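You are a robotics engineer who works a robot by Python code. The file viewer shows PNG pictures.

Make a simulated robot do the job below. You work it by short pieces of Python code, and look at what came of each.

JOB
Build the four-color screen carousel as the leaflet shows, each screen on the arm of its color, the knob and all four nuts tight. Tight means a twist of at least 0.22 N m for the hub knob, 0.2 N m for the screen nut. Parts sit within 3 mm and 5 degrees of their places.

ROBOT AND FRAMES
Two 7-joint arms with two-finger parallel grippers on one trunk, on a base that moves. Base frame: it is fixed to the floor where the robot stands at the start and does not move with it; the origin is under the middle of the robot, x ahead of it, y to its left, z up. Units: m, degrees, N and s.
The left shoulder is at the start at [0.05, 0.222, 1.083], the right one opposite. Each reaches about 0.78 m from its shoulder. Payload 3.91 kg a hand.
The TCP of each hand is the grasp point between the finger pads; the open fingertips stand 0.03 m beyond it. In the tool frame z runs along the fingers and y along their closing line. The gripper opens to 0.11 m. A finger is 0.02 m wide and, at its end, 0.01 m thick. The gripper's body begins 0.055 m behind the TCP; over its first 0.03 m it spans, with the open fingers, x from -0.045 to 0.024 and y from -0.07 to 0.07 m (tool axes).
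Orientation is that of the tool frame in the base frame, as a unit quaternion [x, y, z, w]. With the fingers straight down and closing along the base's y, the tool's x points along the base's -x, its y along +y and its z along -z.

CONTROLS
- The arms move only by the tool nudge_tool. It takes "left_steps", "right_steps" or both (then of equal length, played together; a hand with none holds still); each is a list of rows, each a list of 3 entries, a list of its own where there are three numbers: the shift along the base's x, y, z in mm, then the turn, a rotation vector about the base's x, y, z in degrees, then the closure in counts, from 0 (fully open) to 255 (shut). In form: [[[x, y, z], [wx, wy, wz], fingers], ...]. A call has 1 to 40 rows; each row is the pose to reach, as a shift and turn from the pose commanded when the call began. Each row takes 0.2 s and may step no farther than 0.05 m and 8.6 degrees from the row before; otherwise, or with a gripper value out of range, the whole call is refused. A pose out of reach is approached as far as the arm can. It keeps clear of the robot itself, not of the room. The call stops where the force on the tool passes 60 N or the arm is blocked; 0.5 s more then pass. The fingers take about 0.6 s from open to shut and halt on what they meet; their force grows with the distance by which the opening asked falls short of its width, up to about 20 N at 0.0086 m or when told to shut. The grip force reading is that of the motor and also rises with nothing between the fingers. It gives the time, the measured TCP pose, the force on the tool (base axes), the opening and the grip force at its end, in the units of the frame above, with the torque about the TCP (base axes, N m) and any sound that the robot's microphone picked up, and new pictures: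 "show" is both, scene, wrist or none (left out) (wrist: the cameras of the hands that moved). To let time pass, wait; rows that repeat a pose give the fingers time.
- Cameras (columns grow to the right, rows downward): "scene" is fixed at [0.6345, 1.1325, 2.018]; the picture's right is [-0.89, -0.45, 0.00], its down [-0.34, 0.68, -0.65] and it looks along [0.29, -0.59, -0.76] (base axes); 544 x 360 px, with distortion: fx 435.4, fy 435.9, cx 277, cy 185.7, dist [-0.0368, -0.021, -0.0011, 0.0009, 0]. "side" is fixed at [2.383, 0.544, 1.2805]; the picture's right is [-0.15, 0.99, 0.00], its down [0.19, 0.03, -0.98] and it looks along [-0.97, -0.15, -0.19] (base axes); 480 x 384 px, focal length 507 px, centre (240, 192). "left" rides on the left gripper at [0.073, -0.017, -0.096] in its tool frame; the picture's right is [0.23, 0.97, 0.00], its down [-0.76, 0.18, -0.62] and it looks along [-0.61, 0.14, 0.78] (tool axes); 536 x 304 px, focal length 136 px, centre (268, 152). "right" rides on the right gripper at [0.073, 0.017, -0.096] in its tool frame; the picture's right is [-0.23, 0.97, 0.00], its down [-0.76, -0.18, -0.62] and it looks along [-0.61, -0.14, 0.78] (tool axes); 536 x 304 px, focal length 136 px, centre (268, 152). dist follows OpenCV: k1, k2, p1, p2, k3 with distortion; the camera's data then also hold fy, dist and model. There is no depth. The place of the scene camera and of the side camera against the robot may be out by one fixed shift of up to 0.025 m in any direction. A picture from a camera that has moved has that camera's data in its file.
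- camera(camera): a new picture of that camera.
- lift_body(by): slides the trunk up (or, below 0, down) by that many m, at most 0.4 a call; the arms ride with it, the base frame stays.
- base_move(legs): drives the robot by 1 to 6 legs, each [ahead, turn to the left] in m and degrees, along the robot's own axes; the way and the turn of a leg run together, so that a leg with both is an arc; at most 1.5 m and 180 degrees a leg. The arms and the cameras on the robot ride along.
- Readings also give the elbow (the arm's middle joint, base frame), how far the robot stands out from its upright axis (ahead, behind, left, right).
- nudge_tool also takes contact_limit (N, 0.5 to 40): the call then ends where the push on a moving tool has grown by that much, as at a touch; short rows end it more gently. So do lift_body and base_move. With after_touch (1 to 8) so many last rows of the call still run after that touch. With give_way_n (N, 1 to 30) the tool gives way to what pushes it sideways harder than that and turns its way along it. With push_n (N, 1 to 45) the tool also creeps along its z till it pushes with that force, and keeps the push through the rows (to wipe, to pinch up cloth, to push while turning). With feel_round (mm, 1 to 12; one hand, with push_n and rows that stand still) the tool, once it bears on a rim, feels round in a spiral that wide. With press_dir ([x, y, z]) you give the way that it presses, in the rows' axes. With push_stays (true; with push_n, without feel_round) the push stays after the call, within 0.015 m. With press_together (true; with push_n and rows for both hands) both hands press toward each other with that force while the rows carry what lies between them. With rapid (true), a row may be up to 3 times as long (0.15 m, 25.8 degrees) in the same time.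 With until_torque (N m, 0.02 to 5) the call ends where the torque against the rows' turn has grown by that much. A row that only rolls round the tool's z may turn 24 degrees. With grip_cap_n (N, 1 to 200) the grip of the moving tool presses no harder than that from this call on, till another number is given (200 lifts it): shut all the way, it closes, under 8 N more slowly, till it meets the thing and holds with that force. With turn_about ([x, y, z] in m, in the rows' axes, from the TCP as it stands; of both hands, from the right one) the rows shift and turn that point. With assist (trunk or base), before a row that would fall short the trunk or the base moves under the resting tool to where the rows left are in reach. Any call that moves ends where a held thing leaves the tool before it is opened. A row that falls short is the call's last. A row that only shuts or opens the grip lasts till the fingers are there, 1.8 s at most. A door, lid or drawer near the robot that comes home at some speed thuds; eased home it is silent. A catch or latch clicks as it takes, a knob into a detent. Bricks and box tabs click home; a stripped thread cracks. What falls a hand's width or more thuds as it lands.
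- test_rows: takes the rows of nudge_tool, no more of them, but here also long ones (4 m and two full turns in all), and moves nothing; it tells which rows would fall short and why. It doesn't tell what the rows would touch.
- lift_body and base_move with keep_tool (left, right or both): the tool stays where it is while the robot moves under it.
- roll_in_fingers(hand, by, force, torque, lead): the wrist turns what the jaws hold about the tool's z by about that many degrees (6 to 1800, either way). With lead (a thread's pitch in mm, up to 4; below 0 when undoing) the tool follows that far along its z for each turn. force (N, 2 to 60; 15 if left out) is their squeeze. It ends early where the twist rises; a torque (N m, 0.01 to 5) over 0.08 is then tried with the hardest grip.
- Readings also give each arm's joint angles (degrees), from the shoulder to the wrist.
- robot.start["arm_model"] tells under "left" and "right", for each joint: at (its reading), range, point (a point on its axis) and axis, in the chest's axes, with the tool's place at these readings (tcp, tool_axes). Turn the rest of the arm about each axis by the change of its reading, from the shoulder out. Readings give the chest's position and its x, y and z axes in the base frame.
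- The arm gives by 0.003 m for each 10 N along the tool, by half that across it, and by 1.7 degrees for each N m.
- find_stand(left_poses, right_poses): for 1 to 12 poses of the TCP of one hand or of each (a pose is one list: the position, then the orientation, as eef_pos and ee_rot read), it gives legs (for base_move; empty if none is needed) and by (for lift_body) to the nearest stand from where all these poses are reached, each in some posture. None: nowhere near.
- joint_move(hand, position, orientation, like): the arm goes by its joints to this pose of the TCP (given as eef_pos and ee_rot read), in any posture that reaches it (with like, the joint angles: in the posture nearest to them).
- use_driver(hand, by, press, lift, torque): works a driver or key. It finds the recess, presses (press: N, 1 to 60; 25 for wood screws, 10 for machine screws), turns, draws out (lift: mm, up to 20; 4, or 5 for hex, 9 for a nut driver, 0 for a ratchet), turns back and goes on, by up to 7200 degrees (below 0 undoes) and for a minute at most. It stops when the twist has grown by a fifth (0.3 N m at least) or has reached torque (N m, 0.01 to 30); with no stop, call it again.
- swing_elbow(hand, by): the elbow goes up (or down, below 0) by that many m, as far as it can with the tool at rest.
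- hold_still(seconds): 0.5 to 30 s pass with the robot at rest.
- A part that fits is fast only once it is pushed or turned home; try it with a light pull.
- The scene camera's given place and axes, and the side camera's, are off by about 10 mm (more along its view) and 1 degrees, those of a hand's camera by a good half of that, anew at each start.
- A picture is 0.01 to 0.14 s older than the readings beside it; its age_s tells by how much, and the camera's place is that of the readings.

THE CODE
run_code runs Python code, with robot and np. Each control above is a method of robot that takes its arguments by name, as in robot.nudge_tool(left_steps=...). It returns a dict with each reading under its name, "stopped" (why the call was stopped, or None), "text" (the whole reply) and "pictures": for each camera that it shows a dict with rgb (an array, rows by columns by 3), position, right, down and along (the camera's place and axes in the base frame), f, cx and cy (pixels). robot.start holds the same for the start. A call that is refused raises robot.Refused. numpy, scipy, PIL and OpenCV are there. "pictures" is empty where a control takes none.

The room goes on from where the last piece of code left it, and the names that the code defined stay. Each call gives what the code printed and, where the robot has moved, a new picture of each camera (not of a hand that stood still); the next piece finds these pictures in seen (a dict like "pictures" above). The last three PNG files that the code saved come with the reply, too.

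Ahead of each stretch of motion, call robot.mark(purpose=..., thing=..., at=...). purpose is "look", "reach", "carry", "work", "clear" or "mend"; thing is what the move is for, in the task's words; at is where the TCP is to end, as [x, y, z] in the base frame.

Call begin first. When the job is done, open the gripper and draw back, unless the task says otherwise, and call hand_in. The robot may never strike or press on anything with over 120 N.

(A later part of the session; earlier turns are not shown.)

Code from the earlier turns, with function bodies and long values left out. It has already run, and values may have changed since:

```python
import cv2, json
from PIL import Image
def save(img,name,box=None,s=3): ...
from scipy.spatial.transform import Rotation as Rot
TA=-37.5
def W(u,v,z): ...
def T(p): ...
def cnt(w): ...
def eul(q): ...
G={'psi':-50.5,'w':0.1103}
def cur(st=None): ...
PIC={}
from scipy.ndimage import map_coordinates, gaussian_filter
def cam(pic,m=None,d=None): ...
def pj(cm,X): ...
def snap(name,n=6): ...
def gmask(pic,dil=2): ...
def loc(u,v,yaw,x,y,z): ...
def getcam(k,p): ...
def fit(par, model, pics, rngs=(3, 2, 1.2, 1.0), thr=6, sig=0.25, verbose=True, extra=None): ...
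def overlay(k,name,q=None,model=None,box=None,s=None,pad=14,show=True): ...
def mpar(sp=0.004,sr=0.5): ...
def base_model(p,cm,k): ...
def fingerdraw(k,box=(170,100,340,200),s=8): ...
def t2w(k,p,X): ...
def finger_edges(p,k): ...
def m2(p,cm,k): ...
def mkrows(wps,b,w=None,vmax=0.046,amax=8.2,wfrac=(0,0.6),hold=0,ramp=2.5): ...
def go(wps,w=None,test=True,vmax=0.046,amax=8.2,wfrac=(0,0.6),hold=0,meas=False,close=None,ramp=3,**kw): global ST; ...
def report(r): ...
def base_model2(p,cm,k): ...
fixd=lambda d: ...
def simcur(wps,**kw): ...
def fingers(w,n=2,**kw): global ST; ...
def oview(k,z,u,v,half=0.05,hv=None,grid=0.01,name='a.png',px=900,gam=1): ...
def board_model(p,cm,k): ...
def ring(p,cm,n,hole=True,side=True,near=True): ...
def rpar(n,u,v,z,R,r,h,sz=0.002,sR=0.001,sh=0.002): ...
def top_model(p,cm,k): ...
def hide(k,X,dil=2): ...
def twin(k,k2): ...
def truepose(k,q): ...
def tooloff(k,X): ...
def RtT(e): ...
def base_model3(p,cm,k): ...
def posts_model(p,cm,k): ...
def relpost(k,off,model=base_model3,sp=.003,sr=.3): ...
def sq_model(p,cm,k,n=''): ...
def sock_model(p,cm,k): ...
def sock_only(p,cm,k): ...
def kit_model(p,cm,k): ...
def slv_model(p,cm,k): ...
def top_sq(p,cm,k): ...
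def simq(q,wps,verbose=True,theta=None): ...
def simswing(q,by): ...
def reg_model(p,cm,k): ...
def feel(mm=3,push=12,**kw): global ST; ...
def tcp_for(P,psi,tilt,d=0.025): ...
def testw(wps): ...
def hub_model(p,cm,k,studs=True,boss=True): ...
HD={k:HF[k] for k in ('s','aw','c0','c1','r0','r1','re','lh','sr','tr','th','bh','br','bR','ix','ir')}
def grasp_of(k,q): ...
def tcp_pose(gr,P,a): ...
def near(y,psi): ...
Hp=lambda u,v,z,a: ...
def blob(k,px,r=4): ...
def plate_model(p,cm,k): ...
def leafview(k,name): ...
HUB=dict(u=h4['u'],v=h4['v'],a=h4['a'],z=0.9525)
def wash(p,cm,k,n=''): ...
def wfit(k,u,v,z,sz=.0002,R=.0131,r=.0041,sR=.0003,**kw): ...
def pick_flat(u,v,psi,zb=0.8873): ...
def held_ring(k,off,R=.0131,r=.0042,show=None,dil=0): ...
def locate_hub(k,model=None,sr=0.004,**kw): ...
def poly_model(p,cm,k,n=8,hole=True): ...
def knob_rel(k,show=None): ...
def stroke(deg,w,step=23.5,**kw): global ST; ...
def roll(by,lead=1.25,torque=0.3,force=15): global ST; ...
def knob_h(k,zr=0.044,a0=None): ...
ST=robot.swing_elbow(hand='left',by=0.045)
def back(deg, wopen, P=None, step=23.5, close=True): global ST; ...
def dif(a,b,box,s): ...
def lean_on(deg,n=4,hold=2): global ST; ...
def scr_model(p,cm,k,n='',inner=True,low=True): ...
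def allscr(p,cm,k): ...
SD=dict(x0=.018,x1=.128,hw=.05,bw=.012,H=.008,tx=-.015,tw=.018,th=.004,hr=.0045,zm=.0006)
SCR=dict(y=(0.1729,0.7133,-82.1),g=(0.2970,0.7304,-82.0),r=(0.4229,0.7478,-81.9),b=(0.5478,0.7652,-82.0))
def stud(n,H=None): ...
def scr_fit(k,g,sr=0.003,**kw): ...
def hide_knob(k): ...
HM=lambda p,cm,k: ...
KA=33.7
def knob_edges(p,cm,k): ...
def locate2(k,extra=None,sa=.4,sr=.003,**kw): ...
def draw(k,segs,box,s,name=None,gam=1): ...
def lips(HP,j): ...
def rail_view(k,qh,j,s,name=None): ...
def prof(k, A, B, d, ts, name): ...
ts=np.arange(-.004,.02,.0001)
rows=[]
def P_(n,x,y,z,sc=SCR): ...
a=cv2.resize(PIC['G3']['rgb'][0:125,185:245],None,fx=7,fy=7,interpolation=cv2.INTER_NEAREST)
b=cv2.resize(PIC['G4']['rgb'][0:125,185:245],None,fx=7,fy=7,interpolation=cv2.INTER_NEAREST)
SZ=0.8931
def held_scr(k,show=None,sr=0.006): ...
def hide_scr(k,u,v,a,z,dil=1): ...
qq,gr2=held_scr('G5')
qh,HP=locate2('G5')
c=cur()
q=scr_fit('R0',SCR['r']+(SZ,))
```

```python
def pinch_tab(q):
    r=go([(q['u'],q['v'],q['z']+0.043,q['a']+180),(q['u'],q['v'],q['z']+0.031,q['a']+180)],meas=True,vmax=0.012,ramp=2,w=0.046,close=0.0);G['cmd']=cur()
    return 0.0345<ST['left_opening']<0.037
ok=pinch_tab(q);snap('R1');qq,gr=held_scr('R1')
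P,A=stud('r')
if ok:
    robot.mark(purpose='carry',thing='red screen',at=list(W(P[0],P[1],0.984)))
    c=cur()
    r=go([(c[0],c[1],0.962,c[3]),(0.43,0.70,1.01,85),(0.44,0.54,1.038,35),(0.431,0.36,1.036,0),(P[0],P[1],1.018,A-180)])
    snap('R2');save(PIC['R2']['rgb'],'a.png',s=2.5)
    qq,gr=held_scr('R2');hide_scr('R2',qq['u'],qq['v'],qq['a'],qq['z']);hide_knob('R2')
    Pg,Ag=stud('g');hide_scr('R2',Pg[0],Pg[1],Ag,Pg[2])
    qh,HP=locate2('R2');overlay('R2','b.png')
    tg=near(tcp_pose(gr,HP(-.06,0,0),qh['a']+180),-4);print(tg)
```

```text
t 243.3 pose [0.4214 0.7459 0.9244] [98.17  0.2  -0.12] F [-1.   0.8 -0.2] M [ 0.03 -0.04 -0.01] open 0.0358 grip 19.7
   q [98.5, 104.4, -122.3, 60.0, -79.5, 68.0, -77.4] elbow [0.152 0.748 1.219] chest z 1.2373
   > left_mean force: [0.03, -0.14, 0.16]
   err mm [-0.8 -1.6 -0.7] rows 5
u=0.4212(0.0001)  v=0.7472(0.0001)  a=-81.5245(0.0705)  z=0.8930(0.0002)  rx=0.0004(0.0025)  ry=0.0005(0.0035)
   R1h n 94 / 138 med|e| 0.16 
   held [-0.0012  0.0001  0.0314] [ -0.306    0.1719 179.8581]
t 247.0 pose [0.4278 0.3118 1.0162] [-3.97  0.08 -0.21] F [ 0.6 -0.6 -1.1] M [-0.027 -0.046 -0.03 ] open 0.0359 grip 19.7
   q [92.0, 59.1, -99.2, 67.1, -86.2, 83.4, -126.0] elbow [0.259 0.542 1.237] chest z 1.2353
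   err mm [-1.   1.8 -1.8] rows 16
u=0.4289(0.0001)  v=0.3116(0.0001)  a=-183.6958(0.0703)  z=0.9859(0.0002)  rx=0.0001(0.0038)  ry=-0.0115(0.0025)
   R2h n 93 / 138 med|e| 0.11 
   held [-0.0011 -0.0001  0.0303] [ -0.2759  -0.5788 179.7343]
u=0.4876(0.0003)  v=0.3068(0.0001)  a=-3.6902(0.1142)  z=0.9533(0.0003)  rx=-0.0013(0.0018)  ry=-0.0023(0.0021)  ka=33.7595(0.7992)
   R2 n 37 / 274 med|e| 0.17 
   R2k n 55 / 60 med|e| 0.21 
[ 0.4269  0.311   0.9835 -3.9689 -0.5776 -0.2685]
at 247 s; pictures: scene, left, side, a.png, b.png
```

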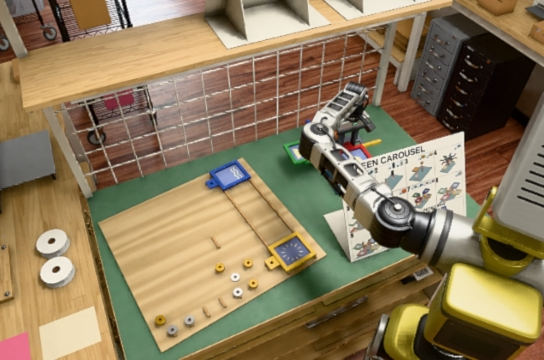

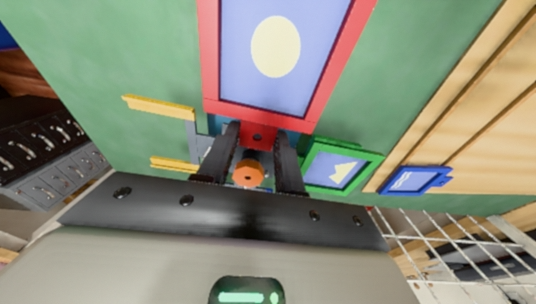

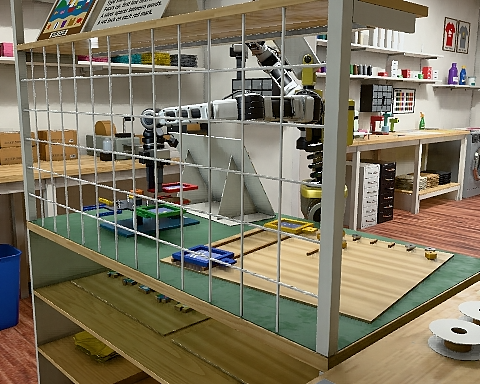

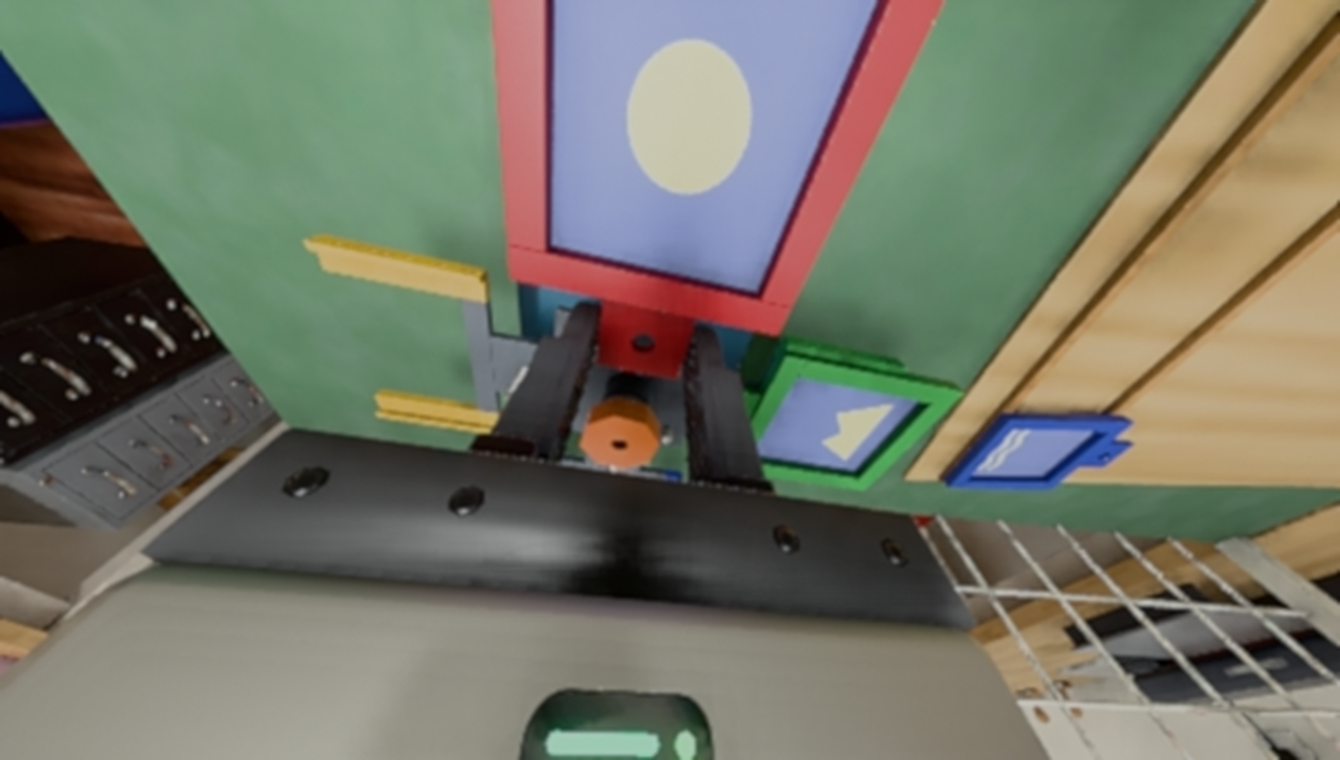

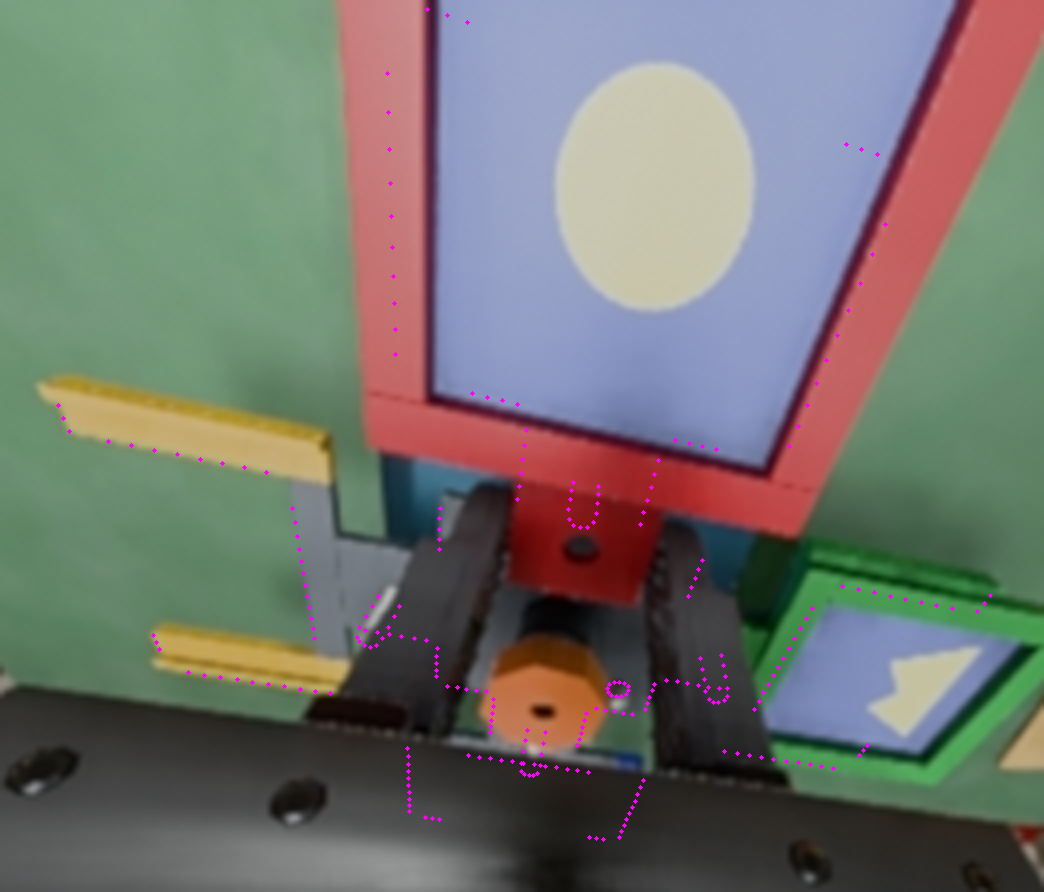

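```python
def set_down(tg,zend,z1,ps=None,tl=0.0,lim=7,vmax=0.005):
    ps=tg[3] if ps is None else ps
    return go([(tg[0],tg[1],z1,ps,tl,0),(tg[0],tg[1],z1-.005,ps,tl,0),(tg[0],tg[1],zend,ps,tl,0)],meas=True,vmax=vmax,ramp=2,contact_limit=lim)
r=set_down(tg,0.9840,1.0125,-4.1,-.3)
snap('R3');save(PIC['R3']['rgb'],'a.png',box=(110,0,400,200),s=4.5)
qq,gr2=held_scr('R3');hide_scr('R3',qq['u'],qq['v'],qq['a'],qq['z']);hide_knob('R3');hide_scr('R3',Pg[0],Pg[1],Ag,Pg[2]);qh,HP=locate2('R3')
print('hole-stud mm',((np.array([qq['u'],qq['v'],qq['z']])-HP(-.06,0,0))*1000).round(1),'yaw',round((qq['a']-qh['a']-180+180)%360-180,2))
```

```text
t 249.0 pose [0.4279 0.3095 0.9858] [-4.08 -0.3   0.13] F [-1.1  1.4 -0.4] M [ 0.008 -0.044 -0.02 ] open 0.0359 grip 19.8
   q [88.1, 58.0, -99.5, 65.4, -86.1, 79.8, -126.6] elbow [0.262 0.538 1.226] chest z 1.2353
   err mm [ 1.1 -1.5  1.8] rows 8
u=0.4290(0.0001)  v=0.3094(0.0001)  a=-183.8215(0.0840)  z=0.9550(0.0002)  rx=0.0085(0.0041)  ry=-0.0025(0.0026)
   R3h n 80 / 138 med|e| 0.12 
   held [-0.0012 -0.0001  0.0308] [ -0.2601  -0.4037 179.6364]
u=0.4887(0.0003)  v=0.3051(0.0002)  a=-4.3306(0.0795)  z=0.9533(0.0003)  rx=-0.0022(0.0013)  ry=-0.0009(0.0024)  ka=33.8710(0.9152)
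   R3 n 28 / 274 med|e| 0.10 
   R3k n 14 / 60 med|e| 0.26 
hole-stud mm [ 0.1 -0.2  1.8] yaw 0.51
at 249 s; pictures: scene, left, side, a.png
```

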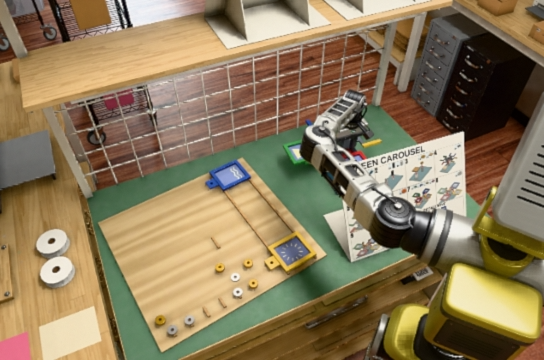

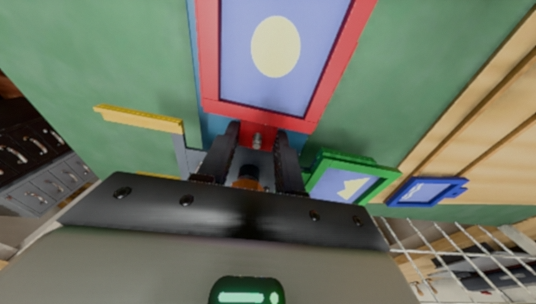

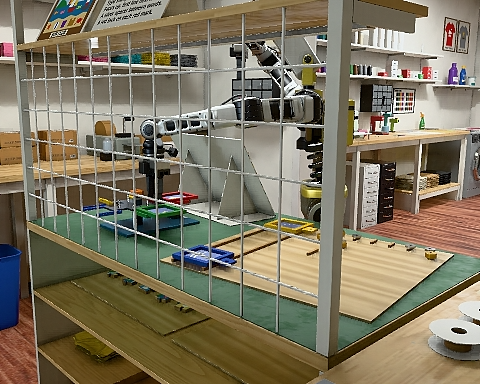

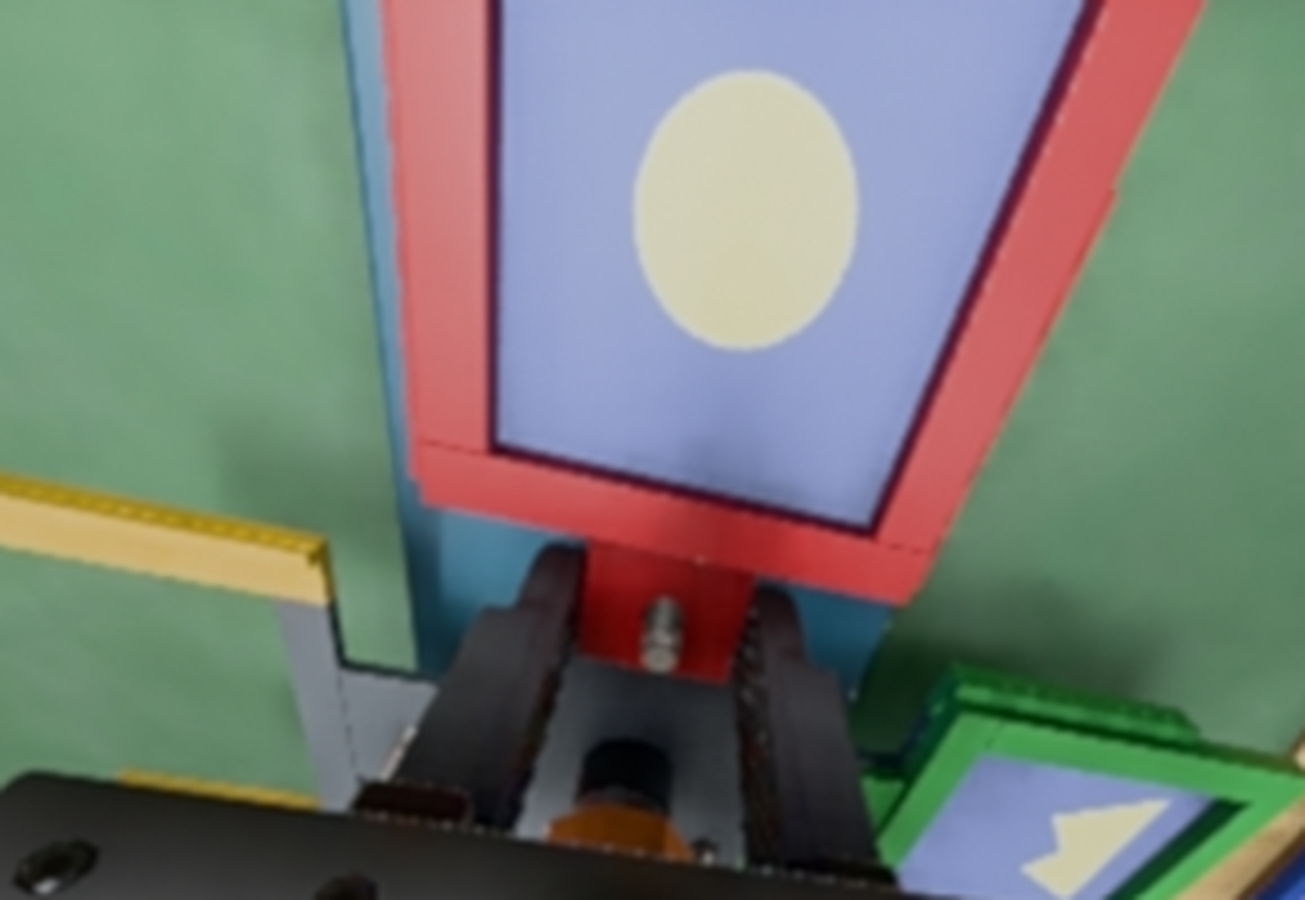

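```python
def stand():
    x,y,h=ST['robot x, y, heading'];return T([x,y,0])[:2],h-TA
def rot_about(p,deg,c=None):
    c=stand()[0] if c is None else c;p=np.array(p,float);a=np.radians(deg);d=p[:2]-c;o=p.copy();o[:2]=c+[d[0]*np.cos(a)-d[1]*np.sin(a),d[0]*np.sin(a)+d[1]*np.cos(a)]
    if len(o)>3: o[3]+=deg
    return o
print(stand(),T(ST['chest position']))
c=cur();Py,Ay=stud('y');pre=rot_about([Py[0],Py[1],1.048,Ay+180],39.5);print(pre)
q=simcur([(c[0],c[1],1.025,-4),(0.42,0.40,1.035,8),(0.36,0.60,1.02,50),(0.22,0.705,0.975,90),(0.1729,0.7133,0.948,98),(0.1729,0.7133,0.924,98),(0.1729,0.7133,0.965,98),(0.28,0.73,1.02,108),tuple(pre)])
q=simq(q,[(Py[0],Py[1],1.048,86),(Py[0],Py[1],0.984,86)],theta=-90)
```

```text
(array([-0.2401,  0.4146]), -50.5) [-0.2407  0.413   1.2353]
[  0.4262   0.7454   1.048  125.5   ]
(0.428, 0.309, 1.025, -4.0, 0.0) [  93.   59.  -99.   67.  -86.   85. -126.] err 0.000 0.0 elbow [0.26  0.542 1.24 ] clear 0.103
(0.42, 0.4, 1.035, 8.0, 0.0) [  95.   76.  -99.   81.  -88.   87. -117.] err 0.000 0.0 elbow [0.24  0.625 1.241] clear 0.116
(0.36, 0.6, 1.02, 50.0, 0.0) [ 96. 112. -98. 100. -93.  88. -91.] err 0.000 0.0 elbow [0.124 0.766 1.223] clear 0.136
(0.22, 0.705, 0.975, 90.0, 0.0) [  93.  145. -105.  120.  -99.   80.  -64.] err 0.000 0.0 elbow [-0.042  0.813  1.217] clear 0.180
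(0.173, 0.713, 0.948, 98.0, 0.0) [  73.  147. -112.  125.  -96.   56.  -54.] err 0.000 0.0 elbow [-0.047  0.807  1.299] clear 0.228
(0.173, 0.713, 0.924, 98.0, 0.0) [  75.  144. -117.  123. -100.   54.  -52.] err 0.000 0.0 elbow [-0.037  0.809  1.288] clear 0.231
(0.173, 0.713, 0.965, 98.0, 0.0) [  65.  147. -108.  127.  -91.   53.  -55.] err 0.000 0.0 elbow [-0.04   0.799  1.33 ] clear 0.233
(0.28, 0.73, 1.02, 108.0, 0.0) [ 64. 135. -91. 106. -77.  66. -54.] err 0.000 0.0 elbow [0.022 0.795 1.322] clear 0.237
(0.426, 0.745, 1.048, 125.5, 0.0) [ 60. 110. -77.  64. -74.  80. -49.] err 0.000 0.0 elbow [0.141 0.751 1.281] clear 0.259
(0.484, 0.246, 1.048, 86.0, 0.0) [ 60. 110. -77.  65. -74.  80. -49.] err 0.000 0.0 elbow [0.268 0.433 1.281] clear 0.130
(0.484, 0.246, 0.984, 86.0, 0.0) [ 61. 106. -89.  63. -69.  70. -51.] err 0.000 0.0 elbow [0.273 0.419 1.267] clear 0.118
at 249 s; pictures: none, as the robot has not moved
```

```python
def release(w,dz=0.0):
    global ST
    rows=([[[0,0,dz*1000],[0,0,0],255]]*2 if dz else [])+[[[0,0,dz*1000],[0,0,0],cnt(w)]]
    ST=robot.nudge_tool(left_steps=rows);G['w']=w;G['cmd']=cur();report(ST)
robot.mark(purpose='clear',thing='red screen',at=list(W(0.428,0.31,1.025)))
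release(0.048,-0.0012);c=cur()
robot.mark(purpose='reach',thing='yellow screen',at=list(W(0.1729,0.7133,0.924)))
r=go([(c[0],c[1],1.02,-4),(0.425,0.37,1.035,4),(0.37,0.60,1.02,50),(0.22,0.705,0.975,90),(0.1729,0.7133,0.948,98)],w=0.051)
snap('Y0');q=scr_fit('Y0',SCR['y']+(SZ,));overlay('Y0','a.png')
```

```text
t 249.8 pose [0.4279 0.309  0.985 ] [-4.08 -0.36 -0.01] F [-0.6  0.8  0.2] M [ 0.006 -0.008  0.04 ] open 0.0477 grip 0.1
   q [88.1, 57.9, -99.5, 65.3, -86.1, 79.7, -126.7] elbow [0.261 0.535 1.227] chest z 1.2353
   > left_mean force: [0.3, 0.17, -0.36]
t 253.5 pose [0.1724 0.7146 0.9471] [98.17 -0.08  0.31] F [-0.7 -0.1  0.1] M [0.012 0.034 0.   ] open 0.0503 grip 0.1
   q [72.3, 146.5, -111.4, 125.2, -95.4, 56.3, -54.2] elbow [-0.046  0.807  1.3  ] chest z 1.2344
   err mm [-0.5  1.3 -0.9] rows 16
u=0.1729(0.0001)  v=0.7133(0.0001)  a=-82.2446(0.0739)  z=0.8930(0.0002)  rx=0.0045(0.0022)  ry=0.0001(0.0027)
   Y0 n 94 / 138 med|e| 0.10
at 253 s; pictures: scene, left, side, a.png
```

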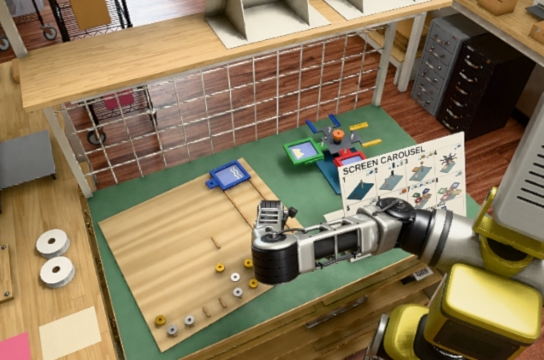

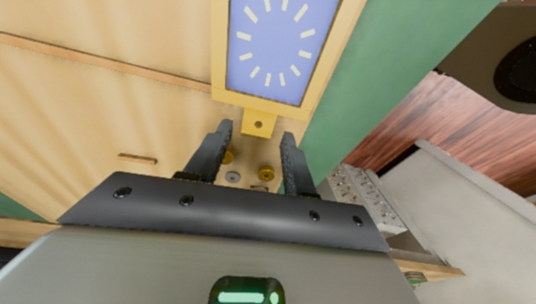

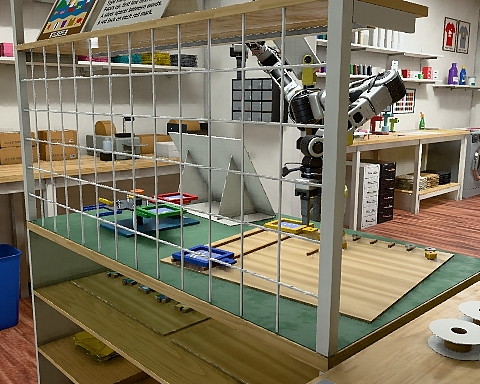

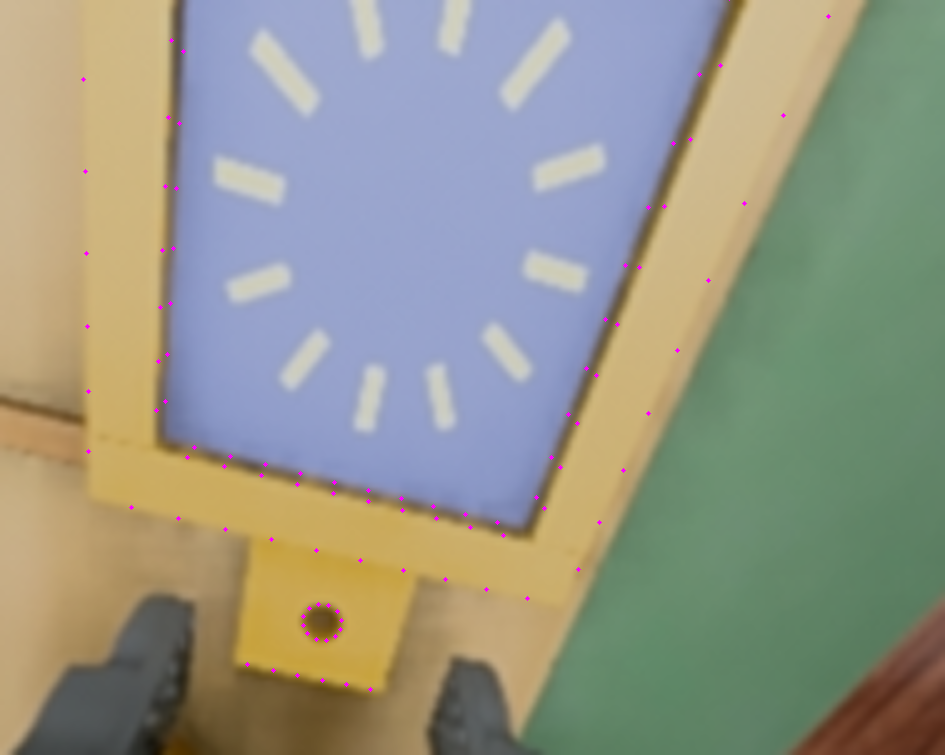

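```python
save(PIC['Y0']['rgb'],'a.png',box=(336,0,536,200),s=4.5)
ims=[oview('Y0',z,-0.2,0.45,0.4,grid=0.05,name=None,px=660,gam=.6) for z in (0.2,0.35)]
Image.fromarray(np.hstack(ims)).save('b.png')
ims=[oview('g0',z,-0.2,0.45,0.4,grid=0.05,name=None,px=660,gam=.6) for z in (0.2,0.35)]
Image.fromarray(np.hstack(ims)).save('c.png')
```

```text
at 253 s; pictures: a.png, b.png, c.png
```

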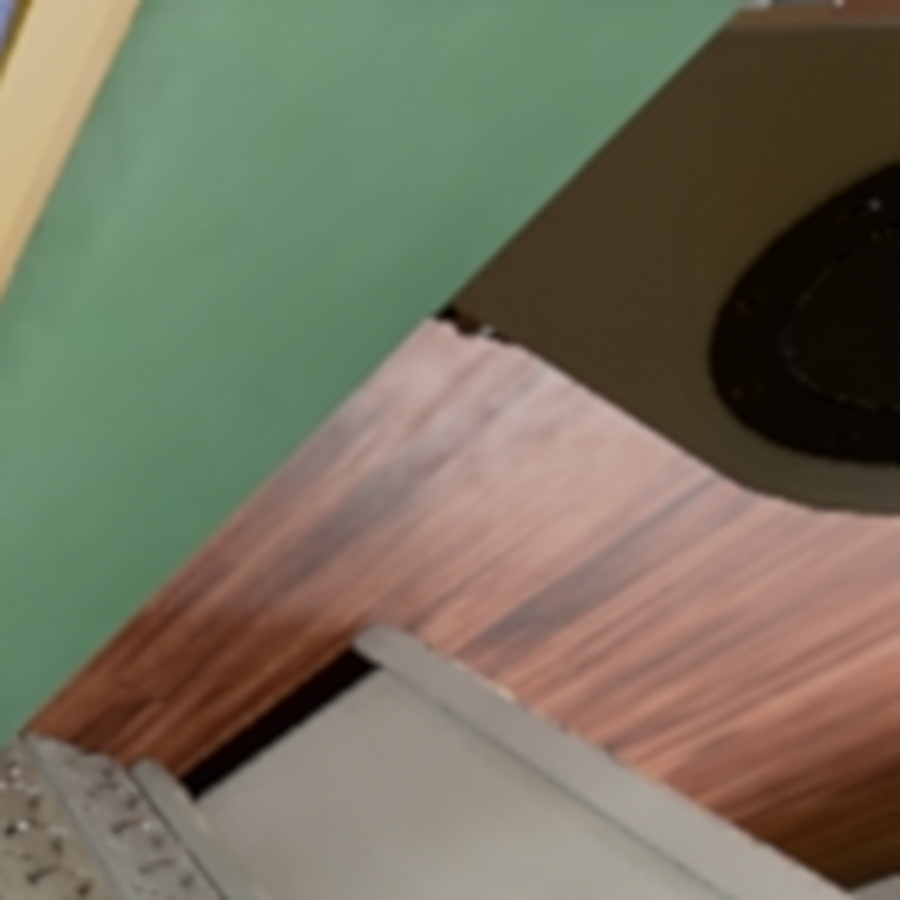

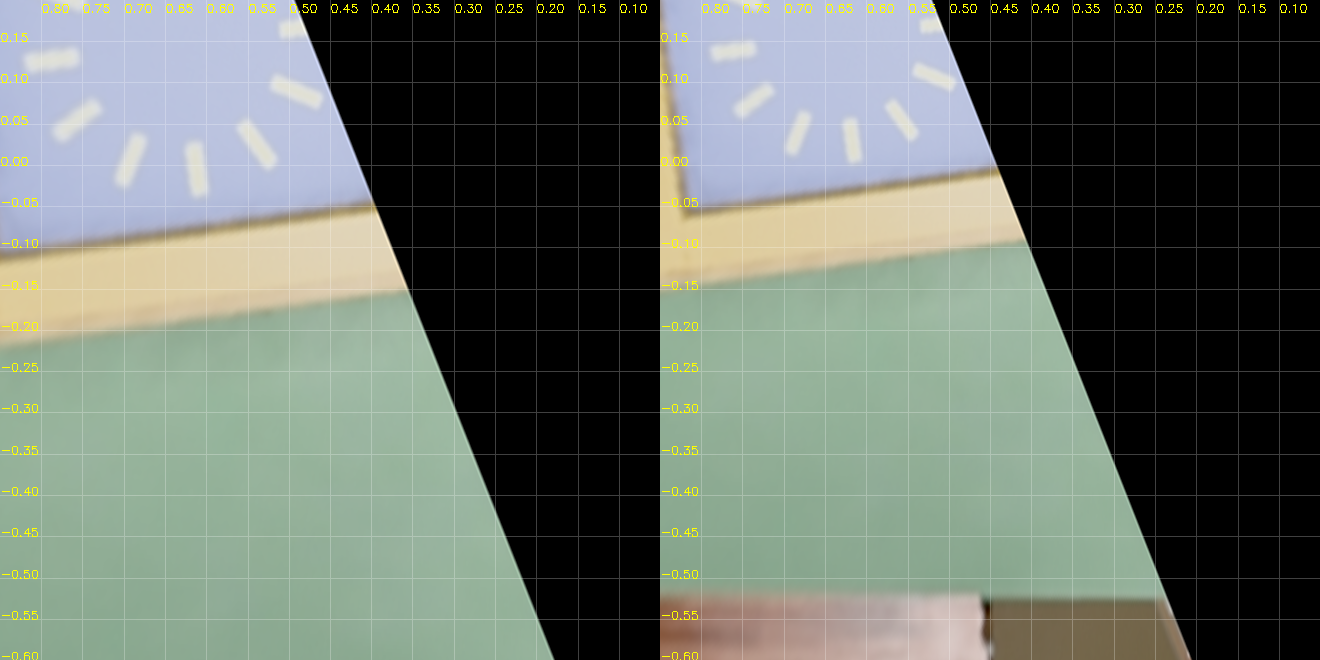

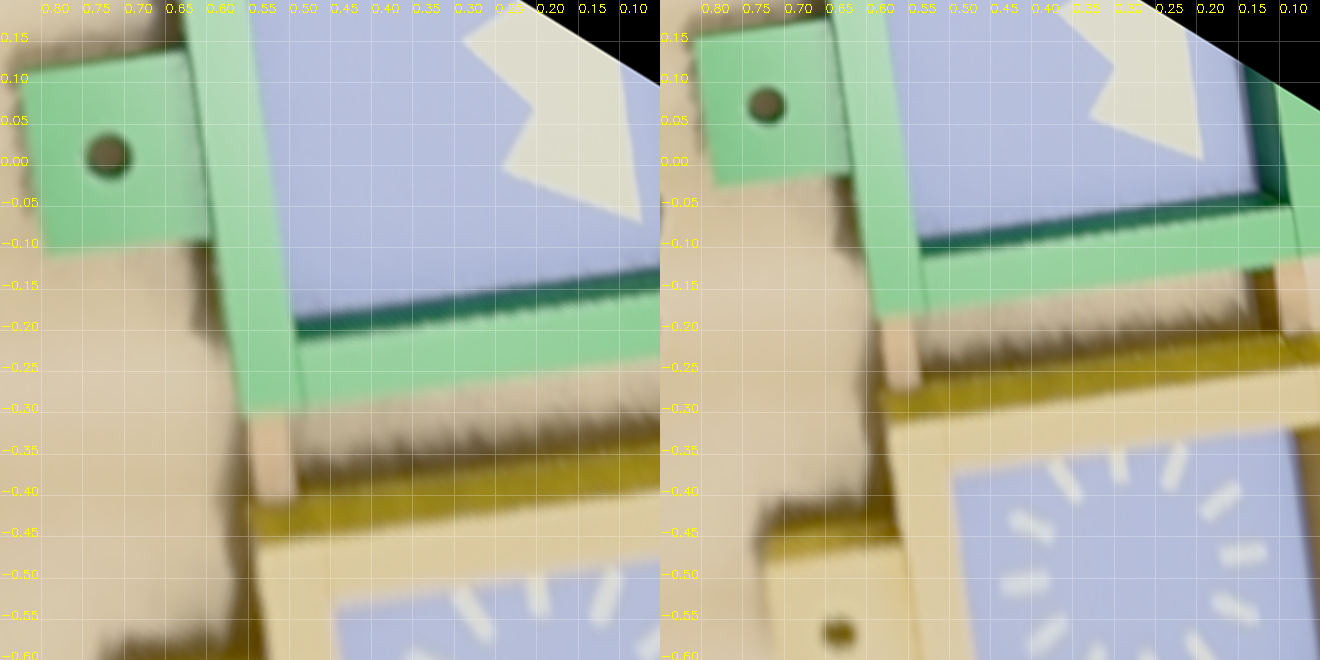

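```python
ok=pinch_tab(q);snap('Y1');qq,gr=held_scr('Y1')
if ok:
    robot.mark(purpose='carry',thing='yellow screen',at=list(W(Py[0],Py[1],0.984)))
    c=cur()
    r=go([(c[0],c[1],0.958,c[3]),(0.22,0.72,0.995,102),(0.33,0.735,1.035,114),tuple(pre)])
    print([l for l in ST['text'].split('\n') if 'stands out' in l])
```

```text
t 255.1 pose [0.173  0.7133 0.9251] [97.66  0.24 -0.27] F [-0.1  0.9 -0.2] M [ 0.004 -0.022  0.01 ] open 0.0359 grip 20.2
   q [68.7, 141.6, -116.2, 123.7, -98.4, 47.9, -50.7] elbow [-0.016  0.805  1.309] chest z 1.2371
   > left_mean force: [-0.15, 0.09, -0.24]
   err mm [ 0.1 -0.   1.1] rows 5
u=0.1732(0.0001)  v=0.7140(0.0001)  a=-82.4561(0.0701)  z=0.8946(0.0002)  rx=0.0108(0.0022)  ry=0.0002(0.0036)
   Y1h n 92 / 138 med|e| 0.09 
   held [-0.0006 -0.0002  0.0305] [  0.1161  -0.3761 179.7972]
t 257.4 pose [0.4272 0.7438 1.0476] [125.56  -0.08   0.08] F [ 0.2 -0.2 -0.3] M [ 0.061  0.085 -0.01 ] open 0.036 grip 19.7
   q [49.9, 110.1, -72.6, 64.4, -68.8, 77.4, -50.1] elbow [0.142 0.744 1.296] chest z 1.2355
   err mm [ 1.  -1.6 -0.4] rows 9
['stands out: [0.354, 0.293, 0.782, 0.443]']
at 257 s; pictures: scene, left, side
```

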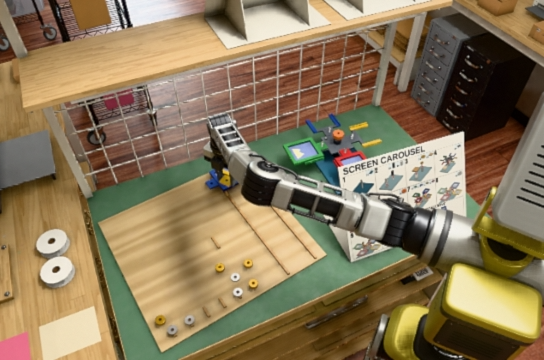

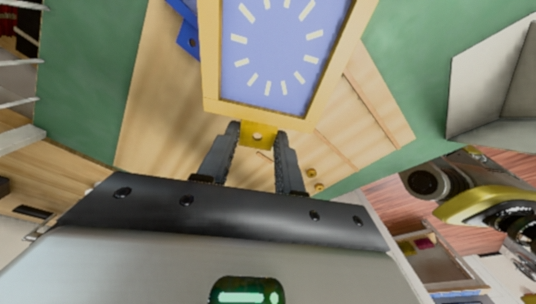

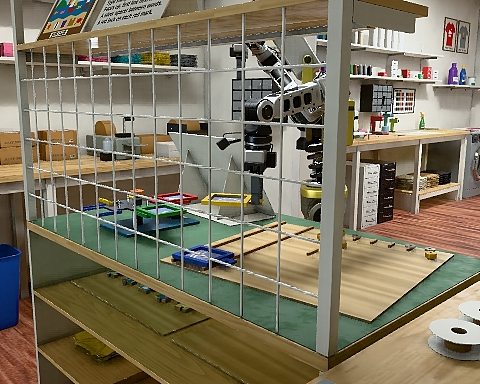

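```python
def drive(legs,**kw):
    global ST
    th0=stand()[1];p0=G['psi']
    ST=robot.base_move(legs=legs,**kw);G['psi']=p0+(stand()[1]-th0);G['cmd']=cur();report(ST);print('   stand',stand())
drive([[0,-39.5]])
snap('Y2');save(PIC['Y2']['rgb'],'a.png',s=2.5)
```

```text
t 259.7 pose [0.4856 0.2516 1.0479] [86.63 -0.1   0.05] F [ 0.8 -0.  -0.6] M [ 0.036  0.002 -0.01 ] open 0.036 grip 20.3
   q [49.8, 110.3, -72.6, 64.7, -68.8, 77.3, -50.0] elbow [0.268 0.43  1.294] chest z 1.2355
   stand (array([-0.2401,  0.4125]), -89.4)
at 260 s; pictures: scene, right, left, side, a.png
```

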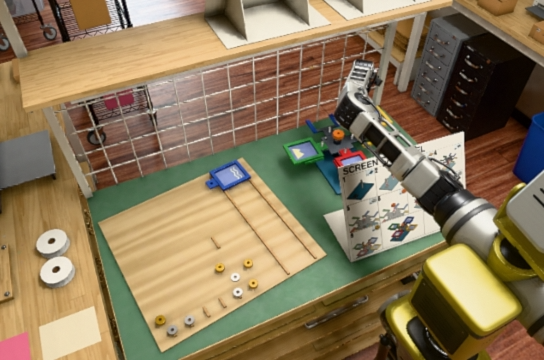

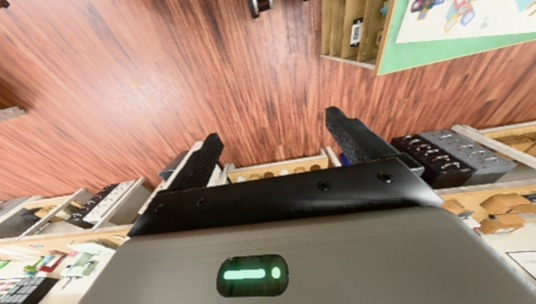

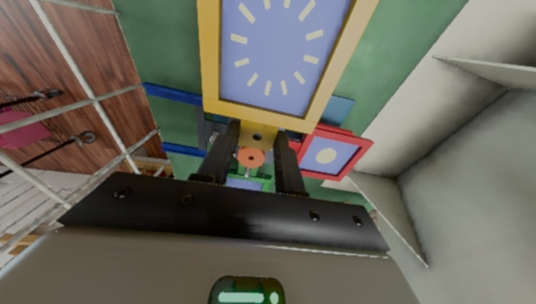

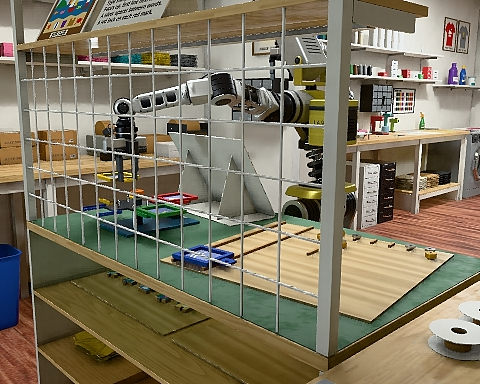

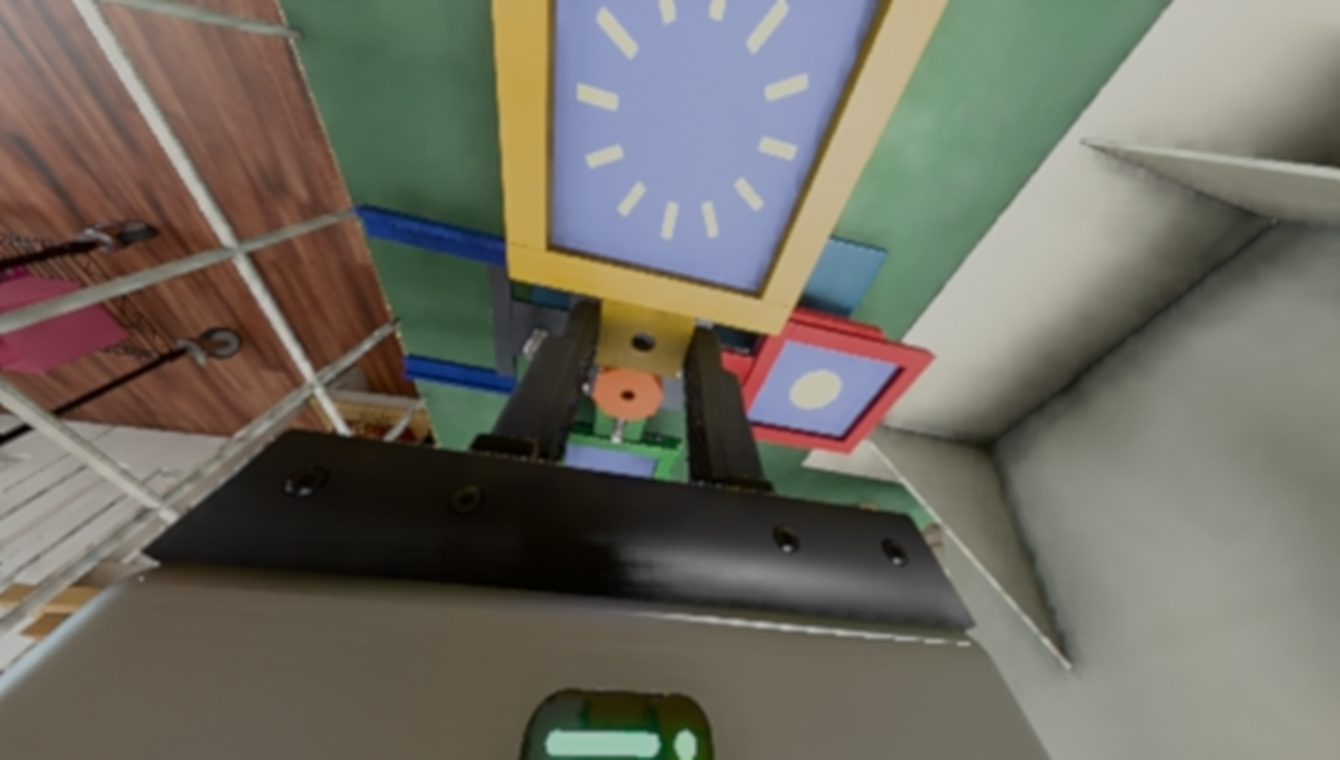

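```python
PLACED=['g','r'];JA=dict(b=0,g=90,r=180,y=-90)
def locate3(k,held=None,heldpts=None,sa=.4,sr=.003,sp=.003,**kw):
    PIC[k].pop('sm',None);PIC[k]['sm']=gaussian_filter(PIC[k]['rgbf'],(0.5,0.5,0));PIC[k]['mask']=gmask(PIC[k])
    twin(k,k+'k');twin(k,k+'s');PIC[k+'k'].pop('vis8',None)
    for n in 'bgry': PIC[k+'s'].pop('srel'+n,None)
    for j in range(4): G.pop(k+'rel%d'%j,None)
    for kk in(k,k+'k',k+'s'):
        if held is not None: hide_scr(kk,held['u'],held['v'],held['a'],held['z'])
        if heldpts is not None: hide(kk,heldpts,1)
    hide_knob(k);hide_knob(k+'s')
    for n in PLACED:
        P_,A_=stud(n);hide_scr(k,P_[0],P_[1],A_,P_[2])
    def m(p,cm,kk):
        if kk==k+'k': return knob_edges(p,cm,kk)
        if kk==k: return hub_model(p,cm,kk,boss=False)
        E=[];Rh=Rot.from_rotvec([p['rx'],p['ry'],0]);o=np.array([p['u'],p['v'],p['z']])
        for n in PLACED:
            A_=p['a']+JA[n];c=loc(p['u'],p['v'],A_,.06+p[n+'dx'],p[n+'dy'],p['z'])
            e_=scr_model({**SD,n+'u':c[0],n+'v':c[1],n+'z':c[2],n+'a':A_+p[n+'da']},cm,kk,n,low=False)[:-1]
            E+=[(o+Rh.apply(e[0]-o),o+Rh.apply(e[1]-o)) for e in e_]
        return E
    par=dict(u=(HUB['u'],sp),v=(HUB['v'],sp),a=(HUB['a'],sa),z=(HUB['z'],.002),rx=(0,sr),ry=(0,sr),ka=(KA,1),**fixd(HD))
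    for n in PLACED: par.update({n+'dx':(0,.0003),n+'dy':(0,.0003),n+'da':(0,.3)})
    q=fit(par,m,[k,k+'k',k+'s'],**{'thr':5,**kw})
    Rh=Rot.from_rotvec([q['rx'],q['ry'],0])*Rot.from_euler('z',q['a'],degrees=True)
    return q,lambda x,y,z:np.array([q['u'],q['v'],q['z']])+Rh.apply([x,y,z])
def show3(k,name,box=(120,60,400,210),s=4):
    q,m,Ms=G['last'];x0,y0,x1,y1=box;im=cv2.resize(PIC[k]['rgb'][y0:y1,x0:x1],None,fx=s,fy=s,interpolation=cv2.INTER_CUBIC)
    for kk,col in zip(Ms,[(255,0,255),(0,255,255),(255,255,255),(0,255,0)]):
        cm=getcam(kk,q);a=pj(cm,np.vstack([e[0] for e in m(q,cm,kk)]))[Ms[kk][2]]
        for x,y in a: cv2.circle(im,(int((x-x0+.5)*s),int((y-y0+.5)*s)),2,col,-1)
    Image.fromarray(im).save(name)
HUB.update(z=.9528,a=-4.0)
qq,gr=held_scr('Y2');qh,HP=locate3('Y2',qq,sp=.005,rngs=(5,4,3,2,1.2,1));show3('Y2','a.png')
tg=near(tcp_pose(gr,HP(0,-.06,0),qh['a']-90),86);print(tg)
```

```text
u=0.4857(0.0001)  v=0.2522(0.0001)  a=-93.4319(0.0778)  z=1.0172(0.0002)  rx=0.0010(0.0025)  ry=0.0011(0.0041)
   Y2h n 92 / 138 med|e| 0.16 
   held [-0.0006 -0.0001  0.0307] [  0.0662  -0.1596 179.9797]
u=0.4893(0.0001)  v=0.3063(0.0002)  a=-4.1597(0.0765)  z=0.9529(0.0002)  rx=-0.0008(0.0017)  ry=-0.0007(0.0010)  ka=33.3798(0.9179)  gdx=-0.0001(0.0002)  gdy=0.0003(0.0002)  gda=0.2718(0.2375)  rdx=-0.0010(0.0002)  rdy=0.0005(0.0002)  rda=0.3375(0.1495)
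   Y2 n 35 / 274 med|e| 0.26 
   Y2k n 35 / 60 med|e| 0.39 
   Y2s n 113 / 242 med|e| 0.21 
[ 0.4848  0.246   0.9836 85.9064 -0.1597 -0.0202]
at 260 s; pictures: a.png
```

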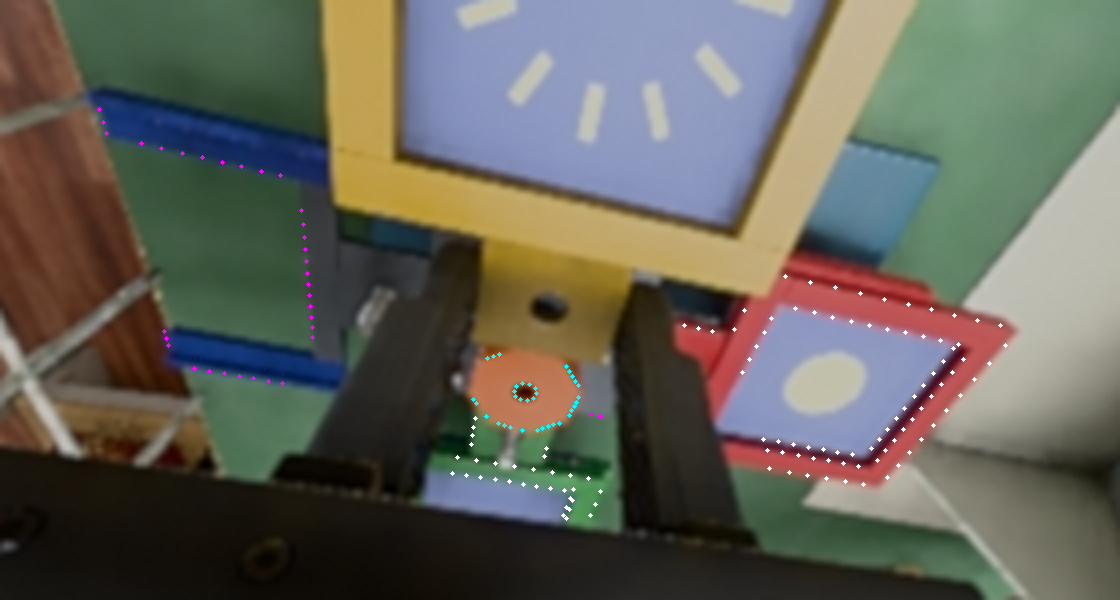

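```python
r=go([(tg[0],tg[1],1.026,tg[3],-.1,0),(tg[0],tg[1],1.016,tg[3],-.1,0),(tg[0],tg[1],tg[2]-.0006,tg[3],-.1,0)],meas=True,vmax=0.005,ramp=2,contact_limit=7)
snap('Y3');save(PIC['Y3']['rgb'],'a.png',box=(110,0,400,200),s=4.5)
qq,gr2=held_scr('Y3');qh,HP=locate3('Y3',qq)
print('hole-stud mm',((np.array([qq['u'],qq['v'],qq['z']])-HP(0,-.06,0))*1000).round(1),'yaw',round((qq['a']-qh['a']+90+180)%360-180,2))
```

```text
t 263.0 pose [0.483  0.2451 0.984 ] [86.02  0.05  0.1 ] F [-0.1  0.7  0.3] M [ 0.035 -0.062  0.01 ] open 0.036 grip 19.9
   q [49.1, 105.5, -82.0, 63.1, -64.9, 67.4, -51.3] elbow [0.273 0.414 1.276] chest z 1.2355
   err mm [-1.8 -0.9  1. ] rows 15
u=0.4832(0.0001)  v=0.2458(0.0001)  a=-94.0976(0.0787)  z=0.9533(0.0002)  rx=0.0072(0.0027)  ry=0.0010(0.0041)
   Y3h n 85 / 138 med|e| 0.14 
   held [-0.0007 -0.0002  0.0307] [   0.1153   -0.3587 -179.9805]
u=0.4884(0.0001)  v=0.3058(0.0002)  a=-4.1626(0.0579)  z=0.9525(0.0002)  rx=0.0027(0.0022)  ry=0.0040(0.0008)  ka=33.2593(0.9354)  gdx=0.0000(0.0003)  gdy=0.0000(0.0003)  gda=0.0000(0.3000)  rdx=-0.0001(0.0002)  rdy=0.0009(0.0002)  rda=0.4853(0.1673)
   Y3 n 26 / 274 med|e| 0.09 
   Y3k n 14 / 60 med|e| 0.37 
   Y3s n 50 / 242 med|e| 0.17 
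hole-stud mm [-0.9 -0.2  0.9] yaw 0.07
at 263 s; pictures: scene, left, side, a.png
```

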